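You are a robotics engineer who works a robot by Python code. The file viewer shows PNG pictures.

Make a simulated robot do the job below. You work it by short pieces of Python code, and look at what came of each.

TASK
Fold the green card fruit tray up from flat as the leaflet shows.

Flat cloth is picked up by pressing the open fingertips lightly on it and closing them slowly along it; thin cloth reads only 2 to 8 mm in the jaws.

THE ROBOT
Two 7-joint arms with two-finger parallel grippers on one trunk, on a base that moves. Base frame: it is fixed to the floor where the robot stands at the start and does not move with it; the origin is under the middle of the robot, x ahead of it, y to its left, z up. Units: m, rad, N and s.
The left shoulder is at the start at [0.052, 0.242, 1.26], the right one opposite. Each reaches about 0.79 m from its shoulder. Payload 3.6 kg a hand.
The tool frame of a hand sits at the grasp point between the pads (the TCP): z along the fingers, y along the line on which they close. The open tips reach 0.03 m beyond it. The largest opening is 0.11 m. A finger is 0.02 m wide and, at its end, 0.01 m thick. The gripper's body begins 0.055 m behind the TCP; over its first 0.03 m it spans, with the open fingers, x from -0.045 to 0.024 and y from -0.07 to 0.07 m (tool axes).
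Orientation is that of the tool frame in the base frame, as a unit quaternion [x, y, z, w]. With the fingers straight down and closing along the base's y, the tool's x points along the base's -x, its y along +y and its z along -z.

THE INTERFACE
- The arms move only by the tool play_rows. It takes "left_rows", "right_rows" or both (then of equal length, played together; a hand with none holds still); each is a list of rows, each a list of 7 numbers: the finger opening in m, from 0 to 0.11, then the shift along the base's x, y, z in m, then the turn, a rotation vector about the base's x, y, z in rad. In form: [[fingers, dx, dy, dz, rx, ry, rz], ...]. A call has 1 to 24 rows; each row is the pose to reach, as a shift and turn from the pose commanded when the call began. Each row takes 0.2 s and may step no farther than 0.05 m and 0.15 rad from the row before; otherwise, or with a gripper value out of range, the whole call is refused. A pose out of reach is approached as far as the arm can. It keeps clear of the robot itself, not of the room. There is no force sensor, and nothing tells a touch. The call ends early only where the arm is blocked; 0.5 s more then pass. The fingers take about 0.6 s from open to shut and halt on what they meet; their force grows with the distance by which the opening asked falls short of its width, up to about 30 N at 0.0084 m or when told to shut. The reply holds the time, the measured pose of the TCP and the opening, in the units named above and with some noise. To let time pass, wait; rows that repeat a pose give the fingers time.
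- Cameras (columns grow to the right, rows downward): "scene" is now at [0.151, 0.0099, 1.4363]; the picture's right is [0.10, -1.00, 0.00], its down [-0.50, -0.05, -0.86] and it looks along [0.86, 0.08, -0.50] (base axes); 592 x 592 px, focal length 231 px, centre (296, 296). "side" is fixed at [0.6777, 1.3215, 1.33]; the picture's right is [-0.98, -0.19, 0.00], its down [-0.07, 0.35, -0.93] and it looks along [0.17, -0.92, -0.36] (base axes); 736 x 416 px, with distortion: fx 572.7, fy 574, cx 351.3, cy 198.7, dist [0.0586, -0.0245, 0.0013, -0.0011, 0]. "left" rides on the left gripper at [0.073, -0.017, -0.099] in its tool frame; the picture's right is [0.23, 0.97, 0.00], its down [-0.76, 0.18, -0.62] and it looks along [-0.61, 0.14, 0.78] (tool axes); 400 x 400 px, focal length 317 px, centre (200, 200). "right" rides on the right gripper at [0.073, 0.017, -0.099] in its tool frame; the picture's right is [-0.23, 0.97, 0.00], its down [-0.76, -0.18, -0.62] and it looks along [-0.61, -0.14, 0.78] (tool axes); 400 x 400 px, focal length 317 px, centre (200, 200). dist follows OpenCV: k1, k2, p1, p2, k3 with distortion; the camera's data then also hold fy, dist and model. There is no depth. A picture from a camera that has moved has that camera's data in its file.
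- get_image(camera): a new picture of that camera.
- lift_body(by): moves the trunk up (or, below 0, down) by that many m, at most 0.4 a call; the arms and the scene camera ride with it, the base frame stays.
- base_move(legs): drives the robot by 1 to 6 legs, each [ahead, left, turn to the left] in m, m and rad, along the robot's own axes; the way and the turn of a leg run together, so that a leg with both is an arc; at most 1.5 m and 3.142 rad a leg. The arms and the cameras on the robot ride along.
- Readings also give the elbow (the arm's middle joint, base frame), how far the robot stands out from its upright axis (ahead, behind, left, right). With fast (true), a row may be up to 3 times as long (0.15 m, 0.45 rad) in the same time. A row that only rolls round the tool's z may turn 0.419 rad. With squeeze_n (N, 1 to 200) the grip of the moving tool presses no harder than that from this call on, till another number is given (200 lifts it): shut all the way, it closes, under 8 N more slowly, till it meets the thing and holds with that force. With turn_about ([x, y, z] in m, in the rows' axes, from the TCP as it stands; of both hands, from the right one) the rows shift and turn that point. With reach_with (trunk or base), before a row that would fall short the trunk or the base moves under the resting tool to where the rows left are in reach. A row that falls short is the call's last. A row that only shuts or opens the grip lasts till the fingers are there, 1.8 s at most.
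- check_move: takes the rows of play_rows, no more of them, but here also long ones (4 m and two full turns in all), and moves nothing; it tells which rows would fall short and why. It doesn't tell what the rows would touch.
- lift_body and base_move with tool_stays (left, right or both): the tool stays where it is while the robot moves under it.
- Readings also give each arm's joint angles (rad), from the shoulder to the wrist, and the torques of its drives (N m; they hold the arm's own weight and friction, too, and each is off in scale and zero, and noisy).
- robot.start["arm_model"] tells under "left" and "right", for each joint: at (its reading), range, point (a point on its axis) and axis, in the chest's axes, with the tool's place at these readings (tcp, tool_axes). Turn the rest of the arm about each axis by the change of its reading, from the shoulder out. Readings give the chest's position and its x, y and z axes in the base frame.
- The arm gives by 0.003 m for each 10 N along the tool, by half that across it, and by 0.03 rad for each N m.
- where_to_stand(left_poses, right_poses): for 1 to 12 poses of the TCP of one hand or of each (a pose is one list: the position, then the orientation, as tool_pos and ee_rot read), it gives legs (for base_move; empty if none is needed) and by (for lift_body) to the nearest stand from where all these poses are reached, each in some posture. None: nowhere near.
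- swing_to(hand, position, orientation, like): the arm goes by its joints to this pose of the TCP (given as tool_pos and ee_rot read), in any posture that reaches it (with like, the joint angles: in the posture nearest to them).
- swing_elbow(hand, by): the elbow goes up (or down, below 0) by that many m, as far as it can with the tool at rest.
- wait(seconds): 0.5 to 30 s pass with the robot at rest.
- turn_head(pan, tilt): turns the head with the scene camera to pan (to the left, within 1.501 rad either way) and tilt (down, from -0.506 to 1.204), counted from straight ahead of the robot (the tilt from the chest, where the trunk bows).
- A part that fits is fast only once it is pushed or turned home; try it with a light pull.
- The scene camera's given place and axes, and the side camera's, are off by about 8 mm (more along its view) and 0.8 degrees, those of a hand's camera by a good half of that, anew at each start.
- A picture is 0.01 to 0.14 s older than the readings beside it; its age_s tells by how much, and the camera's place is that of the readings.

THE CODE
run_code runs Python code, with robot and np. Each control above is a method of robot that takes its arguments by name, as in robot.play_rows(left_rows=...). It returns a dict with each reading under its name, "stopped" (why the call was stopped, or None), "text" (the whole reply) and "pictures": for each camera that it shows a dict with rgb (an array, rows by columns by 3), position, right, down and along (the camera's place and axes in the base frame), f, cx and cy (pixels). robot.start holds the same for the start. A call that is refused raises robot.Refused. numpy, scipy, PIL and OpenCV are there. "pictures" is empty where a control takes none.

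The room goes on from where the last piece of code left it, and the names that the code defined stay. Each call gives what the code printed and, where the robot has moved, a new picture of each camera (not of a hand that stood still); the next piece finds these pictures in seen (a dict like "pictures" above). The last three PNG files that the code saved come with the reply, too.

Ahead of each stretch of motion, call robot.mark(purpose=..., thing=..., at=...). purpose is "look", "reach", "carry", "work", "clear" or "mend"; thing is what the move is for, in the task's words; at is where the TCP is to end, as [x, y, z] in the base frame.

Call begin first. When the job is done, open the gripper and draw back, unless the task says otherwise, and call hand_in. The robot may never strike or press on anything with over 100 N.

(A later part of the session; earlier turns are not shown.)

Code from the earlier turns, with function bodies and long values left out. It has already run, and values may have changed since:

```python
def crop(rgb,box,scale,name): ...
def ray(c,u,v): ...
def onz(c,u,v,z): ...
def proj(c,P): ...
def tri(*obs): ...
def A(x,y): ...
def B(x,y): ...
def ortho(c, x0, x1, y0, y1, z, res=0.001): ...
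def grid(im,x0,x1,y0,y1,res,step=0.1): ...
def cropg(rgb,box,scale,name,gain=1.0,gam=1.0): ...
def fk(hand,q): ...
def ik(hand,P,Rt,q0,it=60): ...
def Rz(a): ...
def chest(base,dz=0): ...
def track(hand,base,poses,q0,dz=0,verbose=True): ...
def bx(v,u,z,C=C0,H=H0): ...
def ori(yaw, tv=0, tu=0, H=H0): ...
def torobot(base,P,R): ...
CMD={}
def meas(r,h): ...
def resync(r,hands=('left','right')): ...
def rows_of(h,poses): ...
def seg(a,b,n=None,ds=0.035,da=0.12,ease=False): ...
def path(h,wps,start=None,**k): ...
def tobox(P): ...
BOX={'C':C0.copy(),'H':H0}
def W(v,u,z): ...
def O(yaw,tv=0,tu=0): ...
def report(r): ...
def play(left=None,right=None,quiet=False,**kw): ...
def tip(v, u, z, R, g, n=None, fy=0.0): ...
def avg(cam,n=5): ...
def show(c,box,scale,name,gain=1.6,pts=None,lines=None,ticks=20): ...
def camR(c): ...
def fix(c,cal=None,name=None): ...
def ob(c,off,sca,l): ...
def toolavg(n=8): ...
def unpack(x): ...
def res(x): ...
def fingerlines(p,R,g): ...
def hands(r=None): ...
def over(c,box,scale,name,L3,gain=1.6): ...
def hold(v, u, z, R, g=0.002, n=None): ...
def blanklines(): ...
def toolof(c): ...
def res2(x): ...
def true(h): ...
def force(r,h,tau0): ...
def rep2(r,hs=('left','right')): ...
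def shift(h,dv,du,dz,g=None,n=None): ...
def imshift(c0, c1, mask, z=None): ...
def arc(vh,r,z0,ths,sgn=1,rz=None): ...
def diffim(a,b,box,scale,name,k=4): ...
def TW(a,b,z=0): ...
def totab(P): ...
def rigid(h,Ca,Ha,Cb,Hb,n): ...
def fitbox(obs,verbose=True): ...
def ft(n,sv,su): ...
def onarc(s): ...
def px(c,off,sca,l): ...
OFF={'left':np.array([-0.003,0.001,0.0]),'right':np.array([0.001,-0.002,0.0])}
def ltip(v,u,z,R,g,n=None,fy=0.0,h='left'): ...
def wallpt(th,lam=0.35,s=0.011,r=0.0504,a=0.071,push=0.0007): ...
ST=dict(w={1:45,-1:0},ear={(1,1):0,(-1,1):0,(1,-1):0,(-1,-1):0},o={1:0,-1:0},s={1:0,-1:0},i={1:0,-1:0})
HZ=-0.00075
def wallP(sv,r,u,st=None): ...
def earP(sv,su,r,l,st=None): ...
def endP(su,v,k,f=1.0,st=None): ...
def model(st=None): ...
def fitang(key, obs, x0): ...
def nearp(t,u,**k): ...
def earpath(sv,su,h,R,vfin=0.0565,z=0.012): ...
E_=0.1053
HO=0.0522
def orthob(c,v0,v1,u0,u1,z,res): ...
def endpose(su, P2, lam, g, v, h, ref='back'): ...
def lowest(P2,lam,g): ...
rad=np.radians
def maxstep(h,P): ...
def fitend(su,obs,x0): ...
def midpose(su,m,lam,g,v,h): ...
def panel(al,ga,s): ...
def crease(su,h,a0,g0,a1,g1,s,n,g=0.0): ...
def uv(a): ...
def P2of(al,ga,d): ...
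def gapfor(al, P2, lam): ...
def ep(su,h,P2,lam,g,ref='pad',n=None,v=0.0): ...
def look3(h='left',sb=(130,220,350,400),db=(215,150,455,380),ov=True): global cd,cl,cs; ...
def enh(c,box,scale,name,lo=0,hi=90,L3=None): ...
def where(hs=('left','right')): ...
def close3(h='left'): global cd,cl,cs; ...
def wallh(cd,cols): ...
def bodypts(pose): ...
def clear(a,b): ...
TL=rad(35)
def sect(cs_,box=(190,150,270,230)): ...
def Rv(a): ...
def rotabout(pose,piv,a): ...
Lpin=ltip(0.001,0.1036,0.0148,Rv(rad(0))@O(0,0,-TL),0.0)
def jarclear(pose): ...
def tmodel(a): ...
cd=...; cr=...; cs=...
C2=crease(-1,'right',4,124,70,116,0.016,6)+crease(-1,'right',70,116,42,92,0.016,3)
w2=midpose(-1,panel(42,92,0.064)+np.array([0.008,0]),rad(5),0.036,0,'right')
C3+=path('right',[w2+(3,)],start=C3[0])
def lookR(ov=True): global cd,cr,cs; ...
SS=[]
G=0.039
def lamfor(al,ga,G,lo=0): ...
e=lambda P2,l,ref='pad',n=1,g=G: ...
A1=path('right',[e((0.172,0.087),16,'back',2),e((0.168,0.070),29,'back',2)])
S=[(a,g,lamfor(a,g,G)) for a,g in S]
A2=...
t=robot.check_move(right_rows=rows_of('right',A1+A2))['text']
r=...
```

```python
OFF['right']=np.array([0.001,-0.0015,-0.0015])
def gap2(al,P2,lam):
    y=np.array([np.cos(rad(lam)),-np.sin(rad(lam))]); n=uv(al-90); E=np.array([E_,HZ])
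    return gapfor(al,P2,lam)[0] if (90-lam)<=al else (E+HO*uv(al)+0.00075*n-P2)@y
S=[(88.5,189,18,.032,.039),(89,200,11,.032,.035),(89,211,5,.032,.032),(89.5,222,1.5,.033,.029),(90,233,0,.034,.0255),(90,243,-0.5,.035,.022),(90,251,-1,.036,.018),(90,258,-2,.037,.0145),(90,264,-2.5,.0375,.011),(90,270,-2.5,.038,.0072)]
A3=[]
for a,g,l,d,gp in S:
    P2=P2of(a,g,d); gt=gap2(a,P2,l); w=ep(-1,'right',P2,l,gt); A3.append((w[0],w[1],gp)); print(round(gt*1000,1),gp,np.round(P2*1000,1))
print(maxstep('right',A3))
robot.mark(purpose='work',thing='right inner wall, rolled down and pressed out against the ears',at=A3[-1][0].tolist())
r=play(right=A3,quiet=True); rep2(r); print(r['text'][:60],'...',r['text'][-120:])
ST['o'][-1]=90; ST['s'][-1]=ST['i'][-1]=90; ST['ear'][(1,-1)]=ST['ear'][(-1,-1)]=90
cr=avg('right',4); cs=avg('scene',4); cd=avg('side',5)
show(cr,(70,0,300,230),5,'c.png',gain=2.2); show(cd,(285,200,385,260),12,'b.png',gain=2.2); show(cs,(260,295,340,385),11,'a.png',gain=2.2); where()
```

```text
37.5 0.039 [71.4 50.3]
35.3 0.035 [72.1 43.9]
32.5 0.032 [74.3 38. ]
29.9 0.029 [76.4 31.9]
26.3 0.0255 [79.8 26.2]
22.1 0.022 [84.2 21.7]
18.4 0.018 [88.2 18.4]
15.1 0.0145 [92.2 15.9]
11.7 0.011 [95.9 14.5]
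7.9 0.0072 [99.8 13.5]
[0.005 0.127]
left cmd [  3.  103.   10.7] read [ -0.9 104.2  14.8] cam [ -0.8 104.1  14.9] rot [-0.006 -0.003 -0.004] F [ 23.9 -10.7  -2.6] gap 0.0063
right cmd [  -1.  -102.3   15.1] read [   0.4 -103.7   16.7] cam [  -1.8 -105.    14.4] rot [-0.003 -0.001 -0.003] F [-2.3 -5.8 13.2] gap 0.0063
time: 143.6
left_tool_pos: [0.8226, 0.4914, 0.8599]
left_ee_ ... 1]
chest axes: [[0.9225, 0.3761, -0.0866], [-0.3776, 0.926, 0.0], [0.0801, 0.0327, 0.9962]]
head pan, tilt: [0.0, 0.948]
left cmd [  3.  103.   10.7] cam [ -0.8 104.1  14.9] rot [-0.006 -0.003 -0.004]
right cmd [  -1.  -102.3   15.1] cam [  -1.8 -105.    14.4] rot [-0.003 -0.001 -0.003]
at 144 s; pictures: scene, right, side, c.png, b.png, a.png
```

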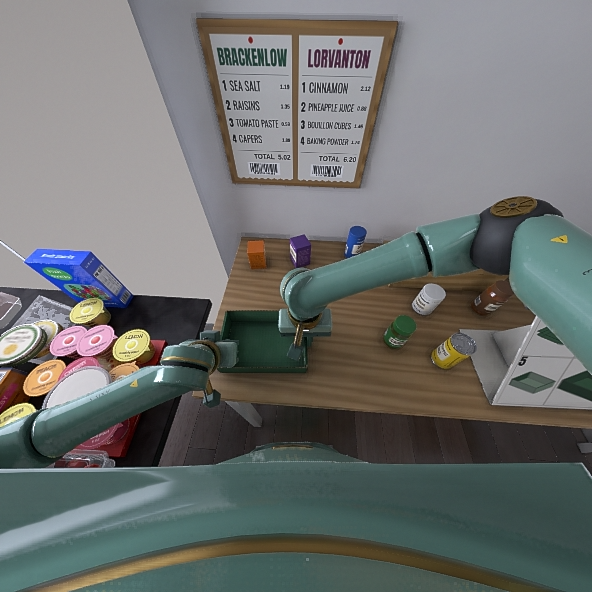

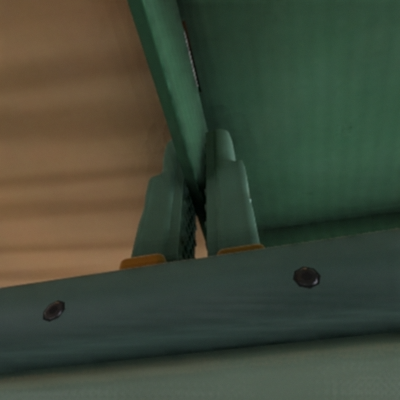

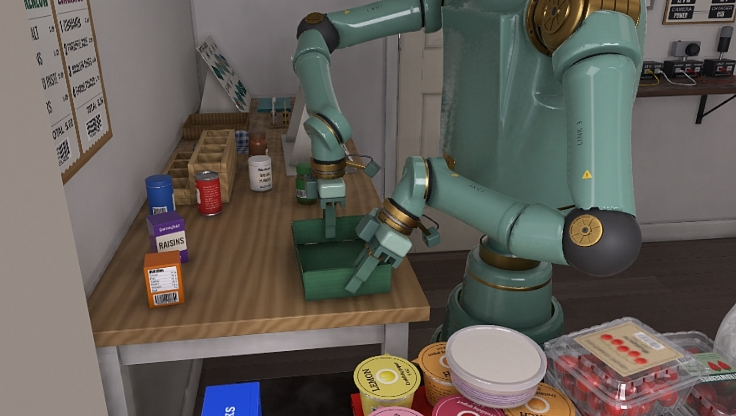

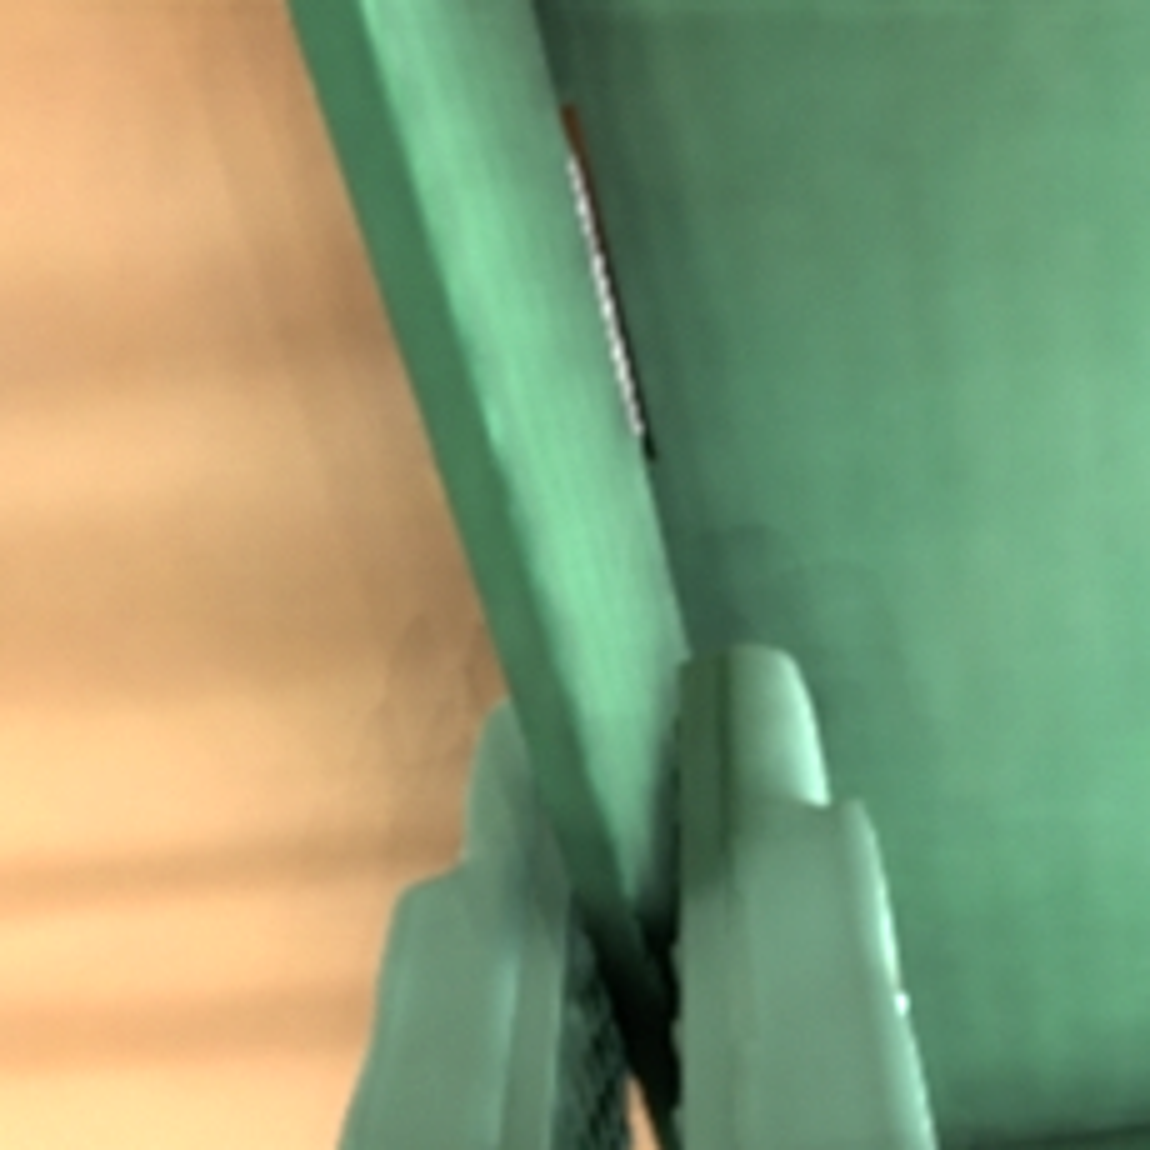

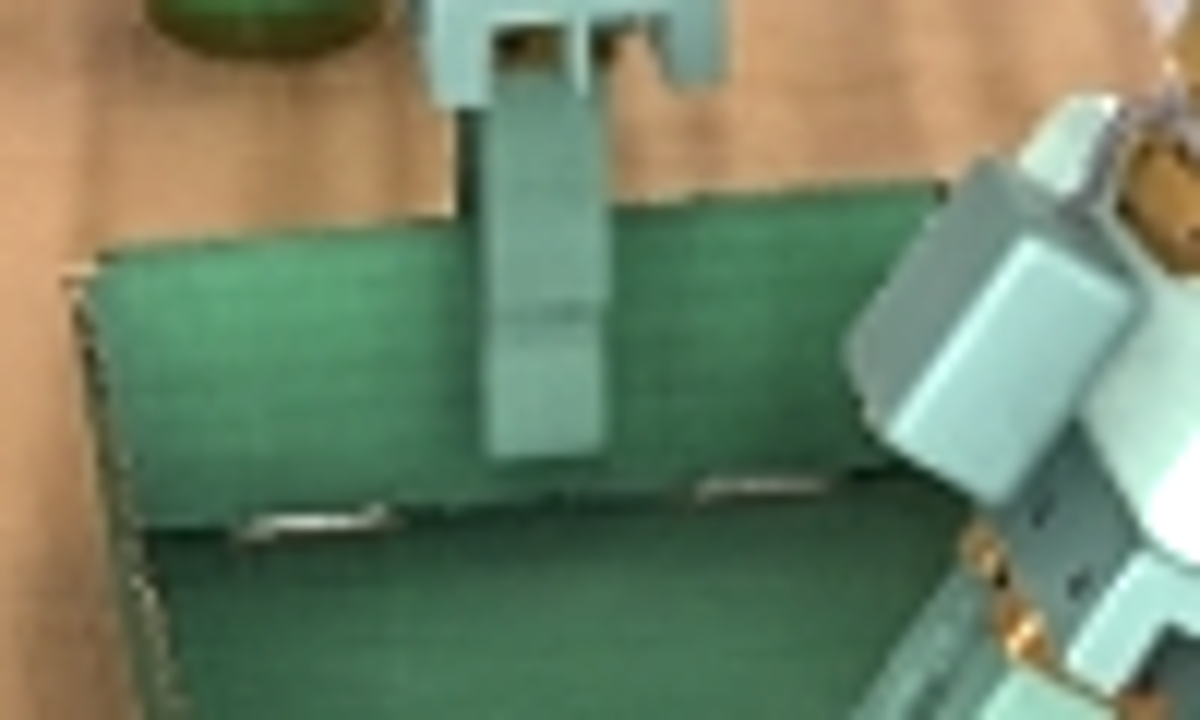

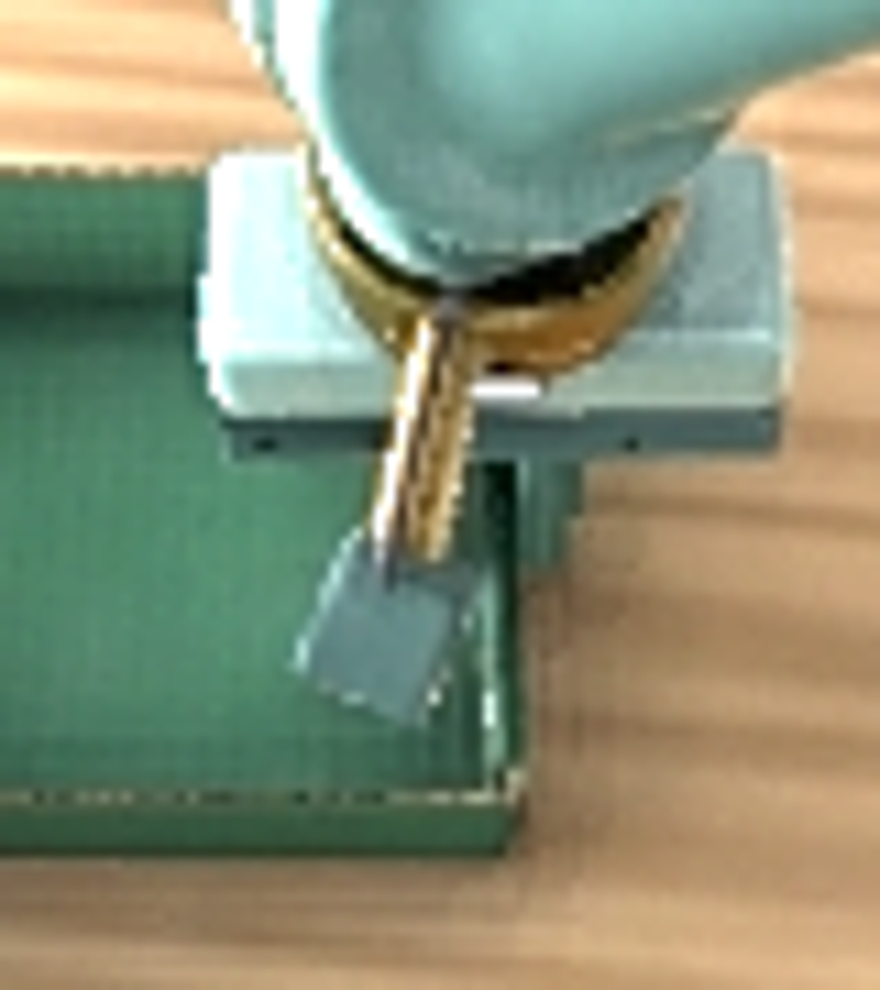

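```python
pr,Rr,gr=CMD['right']; tipR=pr+0.03*Rr[:,2]
def rt(f):
    R=Rv(-rad(2.5))@O(0,0,-TL*f); return (tipR+Rz(BOX['H'])@np.array([0,0.0004*f,0.0005*f])-0.03*R[:,2],R,gr)
Rt=[rt(f) for f in (0.2,0.4,0.6,0.8,1)]
pl,Rl,_=CMD['left']
LR=O(0,-0.12,0.1)
Labove=hold(0.048,-0.1022,0.070,LR,0.0)
L1=(Lpin[0],Lpin[1],0.024)
Lw=[L1]+path('left',[(Lpin[0]-0.062*Lpin[1][:,2],Lpin[1],0.024,2),tip(-0.01,0.06,0.092,O(0,-0.02,-0.33),0.012,2),tip(0.042,-0.03,0.095,O(0,-0.08,0.02),0.0,3),Labove+(3,)],start=L1)
print(maxstep('right',Rt),maxstep('left',Lw),[clear(p,Rt[-1]) for p in Lw],clear(hold(0.048,-0.1022,0.048,LR,0.0),Rt[-1]))
print(robot.check_move(left_rows=rows_of('left',[tuple(CMD['left'])]*5+Lw+[hold(0.048,-0.1022,0.040,LR,0.0)]),right_rows=rows_of('right',Rt+[Rt[-1]]*(len(Lw)+1)))['text'])
for p in Lw: print(np.round(tobox(p[0]+0.03*p[1][:,2])*1000))
```

```text
[0.004 0.122] [0.036 0.141] [60, 60, 62, 43, 34, 30, 29, 45, 48, 47, 52] 41
every row is in reach
[  3. 103.  14.]
[-15. 103.  39.]
[-33. 103.  65.]
[-21.  82.  78.]
[-10.  60.  92.]
[ 7. 30. 93.]
[25. -0. 94.]
[ 42. -30.  95.]
[ 44. -54.  87.]
[ 46. -78.  80.]
[  48. -102.   72.]
at 144 s; pictures: scene, side
```

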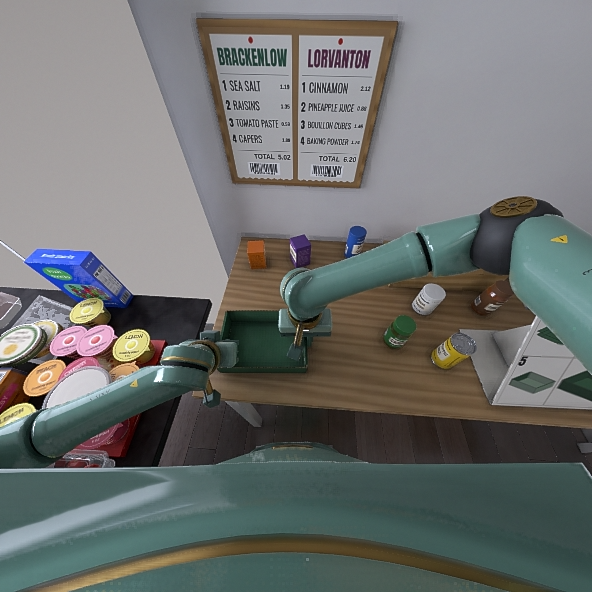

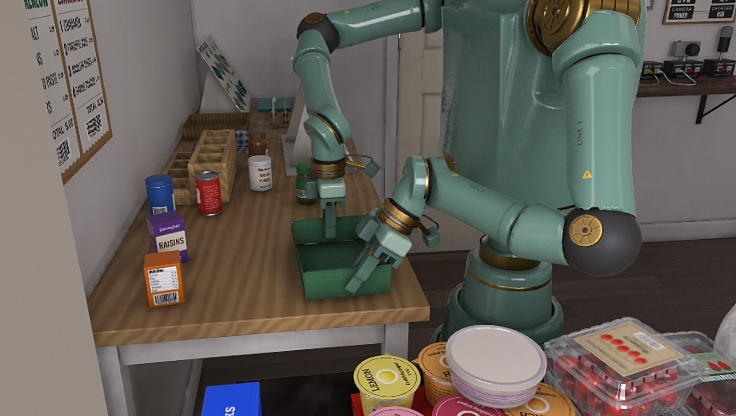

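```python
robot.mark(purpose='work',thing='right inner wall, held out against the ears',at=Rt[-1][0].tolist())
r=play(right=Rt,quiet=True); rep2(r); print(r['right_elbow'])
if r['stopped'] is None and r['right_finger_gap']<0.009:
    robot.mark(purpose='reach',thing='top of the right inner wall',at=Labove[0].tolist())
    r=play(left=Lw,quiet=True); rep2(r)
cl=avg('left',3); cr=avg('right',4); cs=avg('scene',4); cd=avg('side',4)
over(cl,(0,0,400,300),3,'c.png',model()); show(cr,(80,80,300,300),4,'a.png',gain=2.4); over(cd,(250,140,450,320),6,'b.png',model(),gain=1.9); where()
```

```text
left cmd [  3.  103.   10.7] read [ -1.3 103.2  14.7] cam [ -0.4 102.6  14.2] rot [-0.007 -0.003 -0.015] F [ 21.7 -10.9  -1. ] gap 0.0063
right cmd [  -1.  -101.9   15.6] read [  -1.1 -104.1   15.6] cam [  -0.8 -104.8   13.9] rot [ 0.006  0.001 -0.007] F [ 0.1 -8.6 13.3] gap 0.0081
[0.9689, 0.0815, 1.1587]
left cmd [  48.  -102.2   72.2] read [  46.2 -102.1   73.3] cam [  46.  -102.3   73.5] rot [ 0.003  0.002 -0.004] F [2.5 2.9 1.6] gap 0.0
right cmd [  -1.  -101.9   15.6] read [  -0.3 -103.    16. ] cam [  -1.7 -103.1   12.8] rot [ 0.002  0.002 -0.006] F [ 1.  -3.2  8.3] gap 0.0069
left cmd [  48.  -102.2   72.2] cam [  46.  -102.3   73.5] rot [ 0.003  0.002 -0.004]
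right cmd [  -1.  -101.9   15.6] cam [  -1.7 -103.1   12.8] rot [ 0.002  0.002 -0.006]
at 148 s; pictures: scene, right, left, side, c.png, a.png, b.png
```

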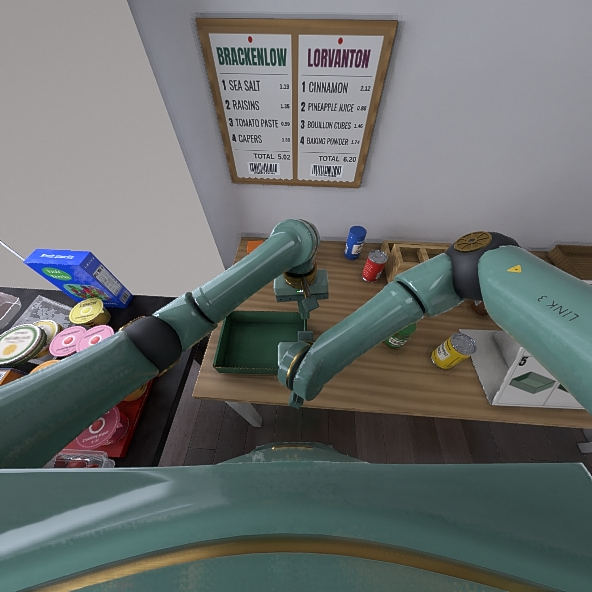

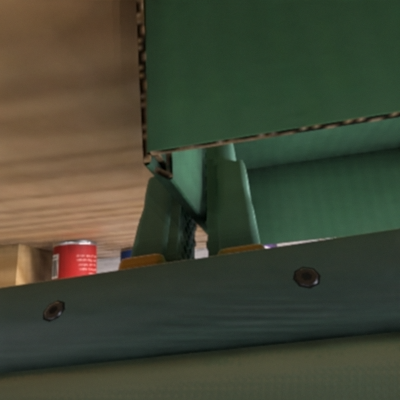

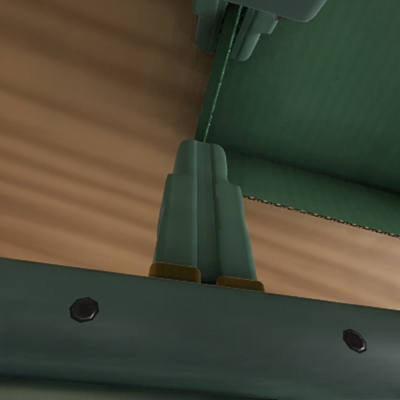

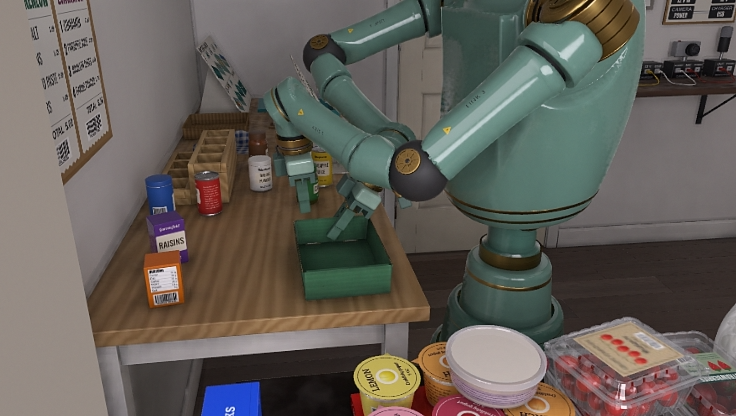

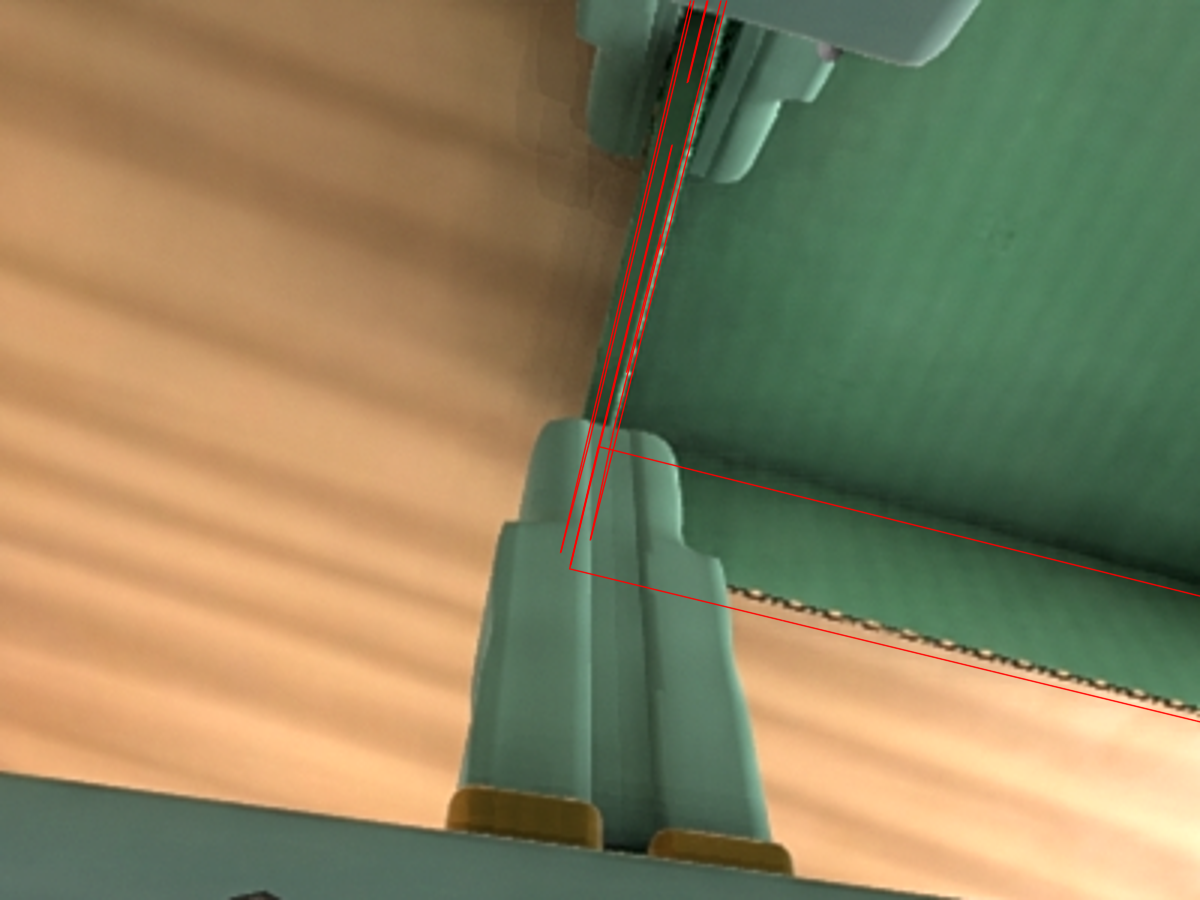

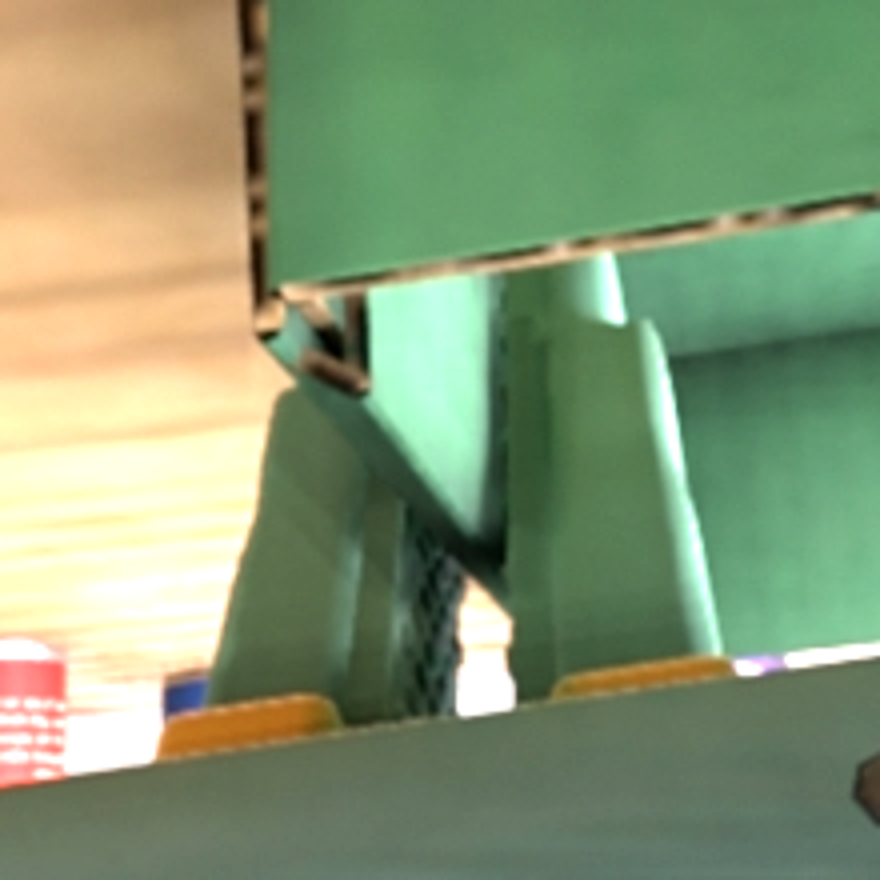

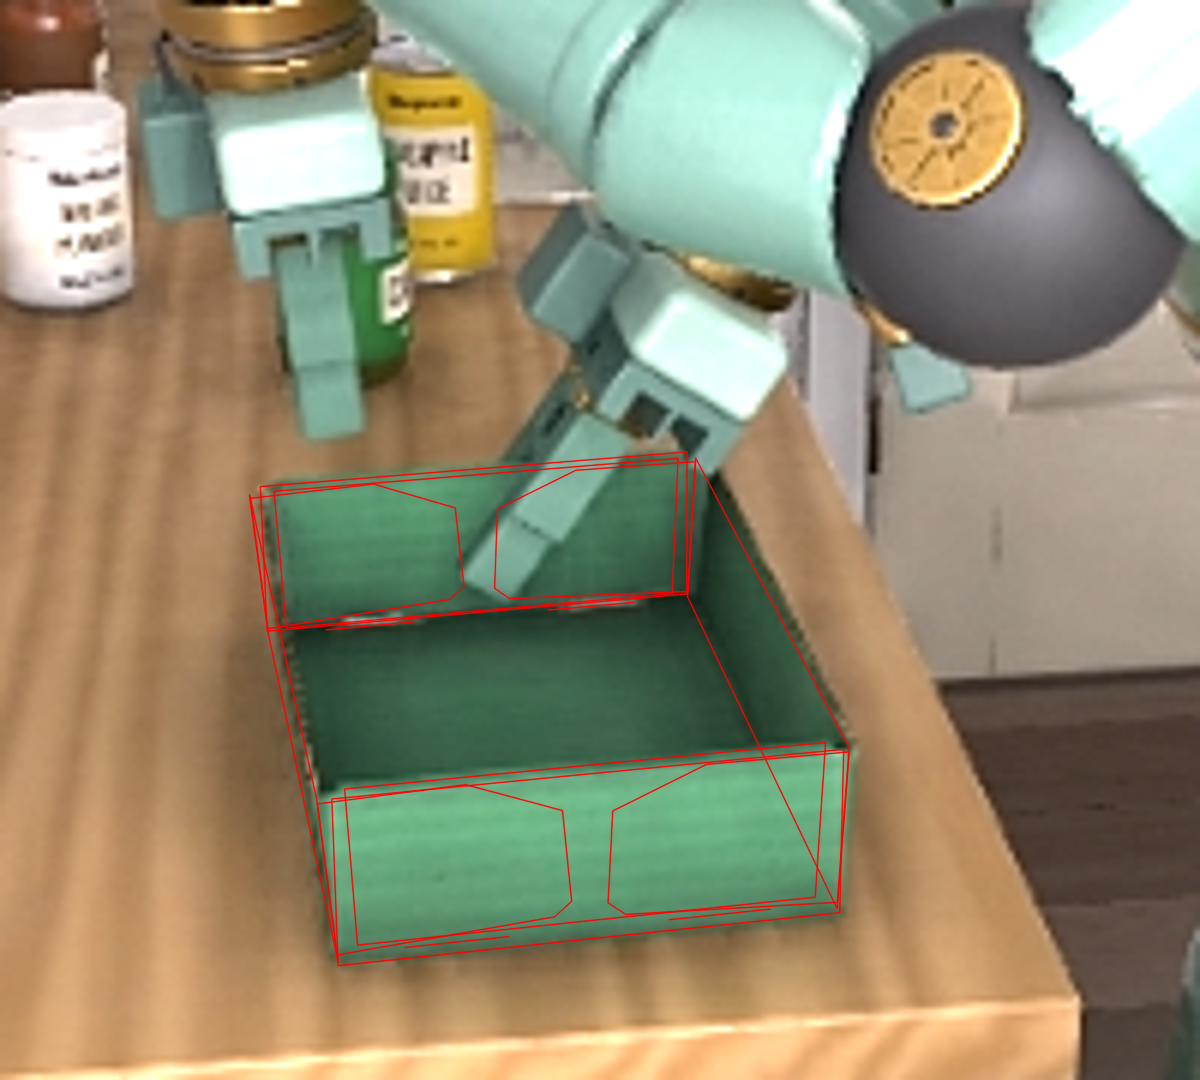

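```python
p,R_,g=CMD['left']; Q=Rz(BOX['H'])
Pz=[(p+Q@np.array([-0.001,du,-d]),R_,g) for du,d in ((0,0.008),(-0.0003,0.015),(-0.0003,0.019),(0,0.022),(0.0003,0.0245),(0.0006,0.027),(0.001,0.029),(0.0012,0.030))]
robot.mark(purpose='work',thing='top of the right inner wall, pressed down',at=Pz[-1][0].tolist())
r=play(left=Pz,quiet=True); rep2(r); print(r['text'][:60],'...',r['text'][-120:])
cr0=cr; cr=avg('right',4); cd=avg('side',5); cl=avg('left',3)
sect([cr0,cr],(125,125,205,205)); show(cd,(285,200,385,260),12,'b.png',gain=2.2); show(cl,(100,0,330,200),5,'c.png',gain=2.2); where()
```

```text
left cmd [  47.  -101.    42.2] read [  46.  -102.1   53. ] cam [  44.5 -103.2   53.2] rot [-0.011 -0.01  -0.005] F [ 1.7  4.9 25.9] gap 0.0
right cmd [  -1.  -101.9   15.6] read [   0.1 -102.4   15.7] cam [  -0.3 -104.4   14.1] rot [ 0.004 -0.002 -0.007] F [ 1.9 -5.2  9.5] gap 0.0073
time: 149.9
left_tool_pos: [0.9581, 0.3275, 0.9032]
left_ee_ ... chest axes: [[0.9226, 0.3761, -0.086], [-0.3775, 0.926, -0.0004], [0.0795, 0.0328, 0.9963]]
head pan, tilt: [0.0, 0.948]
left cmd [  47.  -101.    42.2] cam [  44.5 -103.2   53.2] rot [-0.011 -0.01  -0.005]
right cmd [  -1.  -101.9   15.6] cam [  -0.3 -104.4   14.1] rot [ 0.004 -0.002 -0.007]
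at 150 s; pictures: scene, left, side, a.png, b.png, c.png
```

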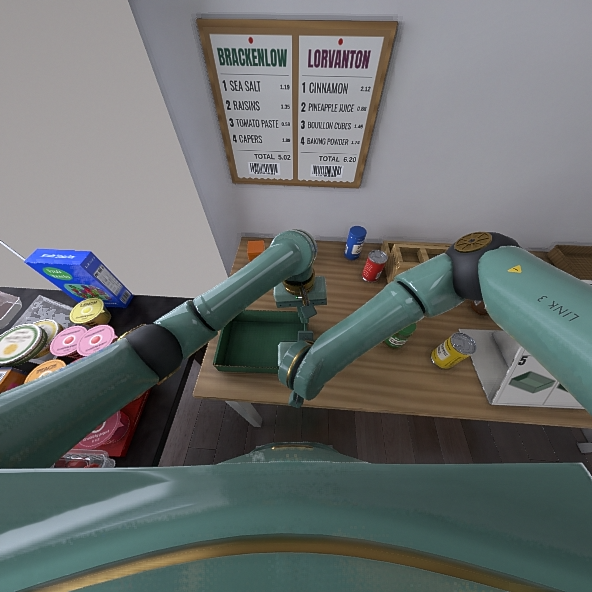

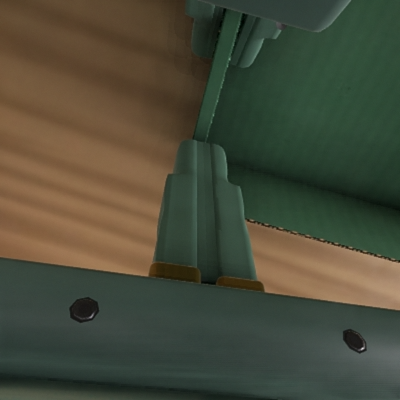

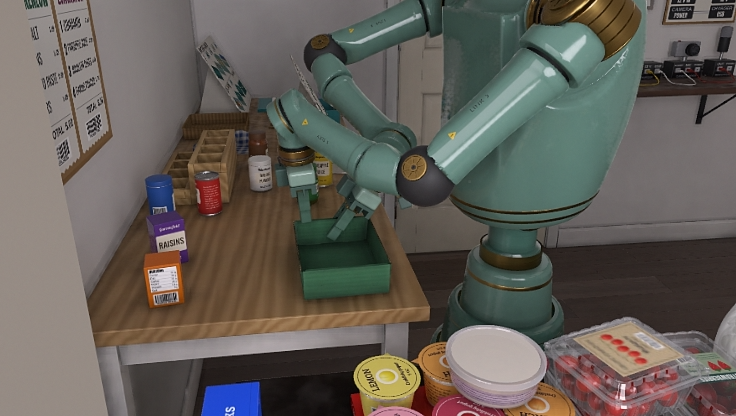

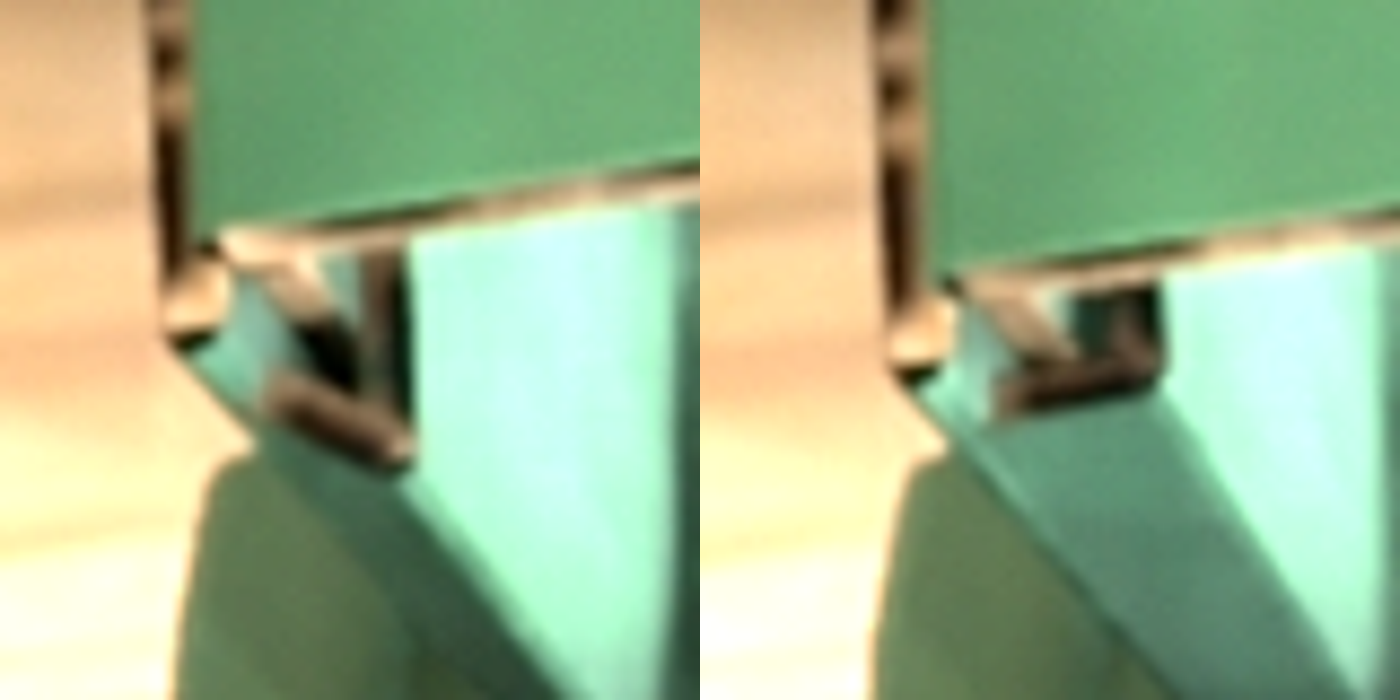

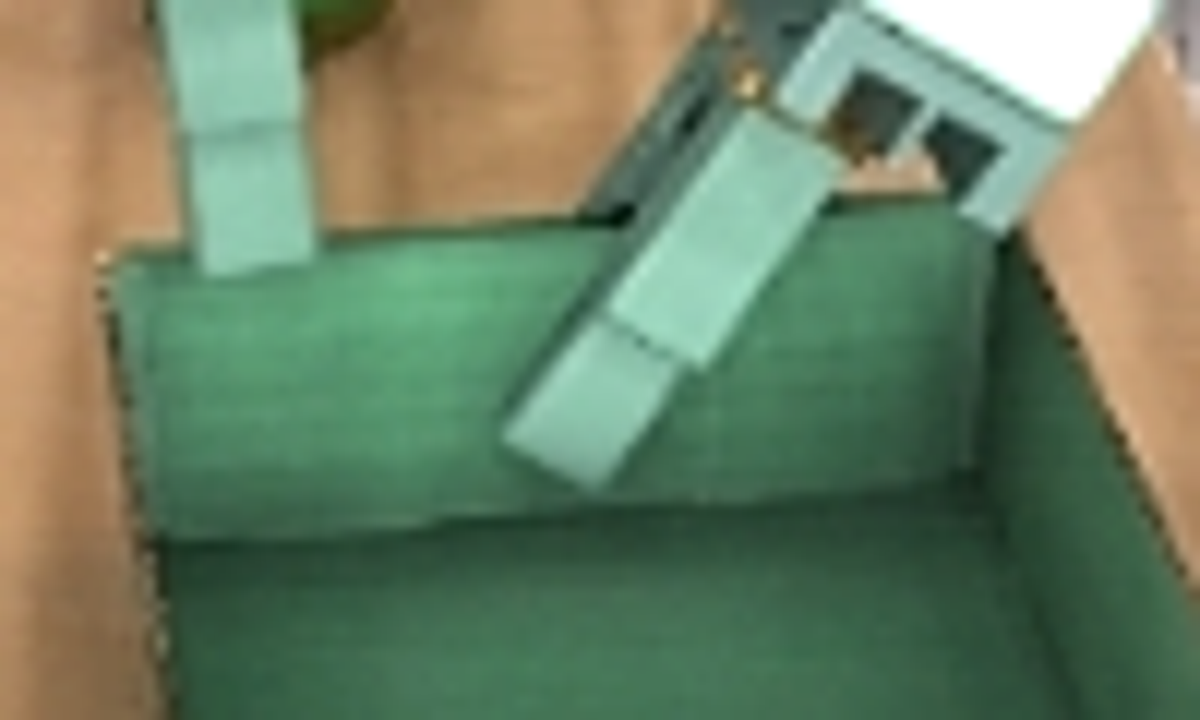

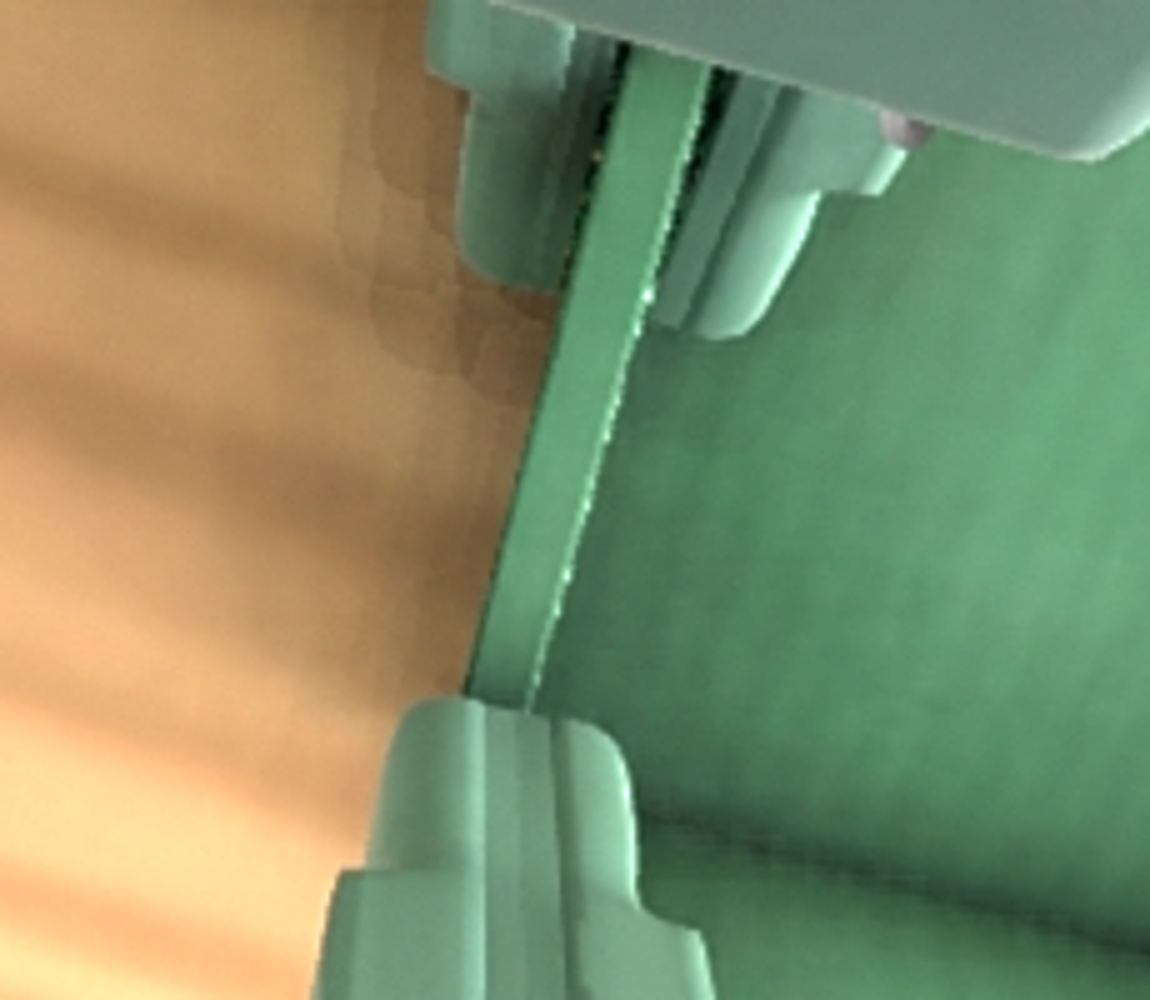

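```python
p,R_,g=CMD['left']; pr,Rr,_=CMD['right']
Lw=[(p+Q@np.array([0,du,d]),R_,g) for du,d in ((0,0.007),(0,0.016),(0.006,0.032),(0.02,0.045))]
Rw=[(pr,Rr,0.0072)]*3+[(pr,Rr,0.022)]
robot.mark(purpose='clear',thing='right end wall, checking that the tabs hold',at=Lw[-1][0].tolist())
r=play(left=Lw,right=Rw,quiet=True); rep2(r)
cr0=cr; cr=avg('right',4); cd=avg('side',5); cl=avg('left',4)
sect([cr0,cr],(110,115,240,245)); show(cd,(280,200,400,310),10,'b.png',gain=2.0); show(cl,(0,0,400,260),3.5,'c.png',gain=2.2)
```

```text
left cmd [ 47.  -81.   87.2] read [ 44.5 -80.1  88.2] cam [ 44.2 -81.6  88.1] rot [-0.005 -0.001 -0.005] F [-0.1  4.   2.9] gap 0.0
right cmd [  -1.  -101.9   15.6] read [   1.4 -103.3   15.5] cam [   0.3 -103.9   13.4] rot [-0.005  0.003 -0.006] F [-0.2 -5.9 11.1] gap 0.0221
at 151 s; pictures: scene, right, left, side, a.png, b.png, c.png
```

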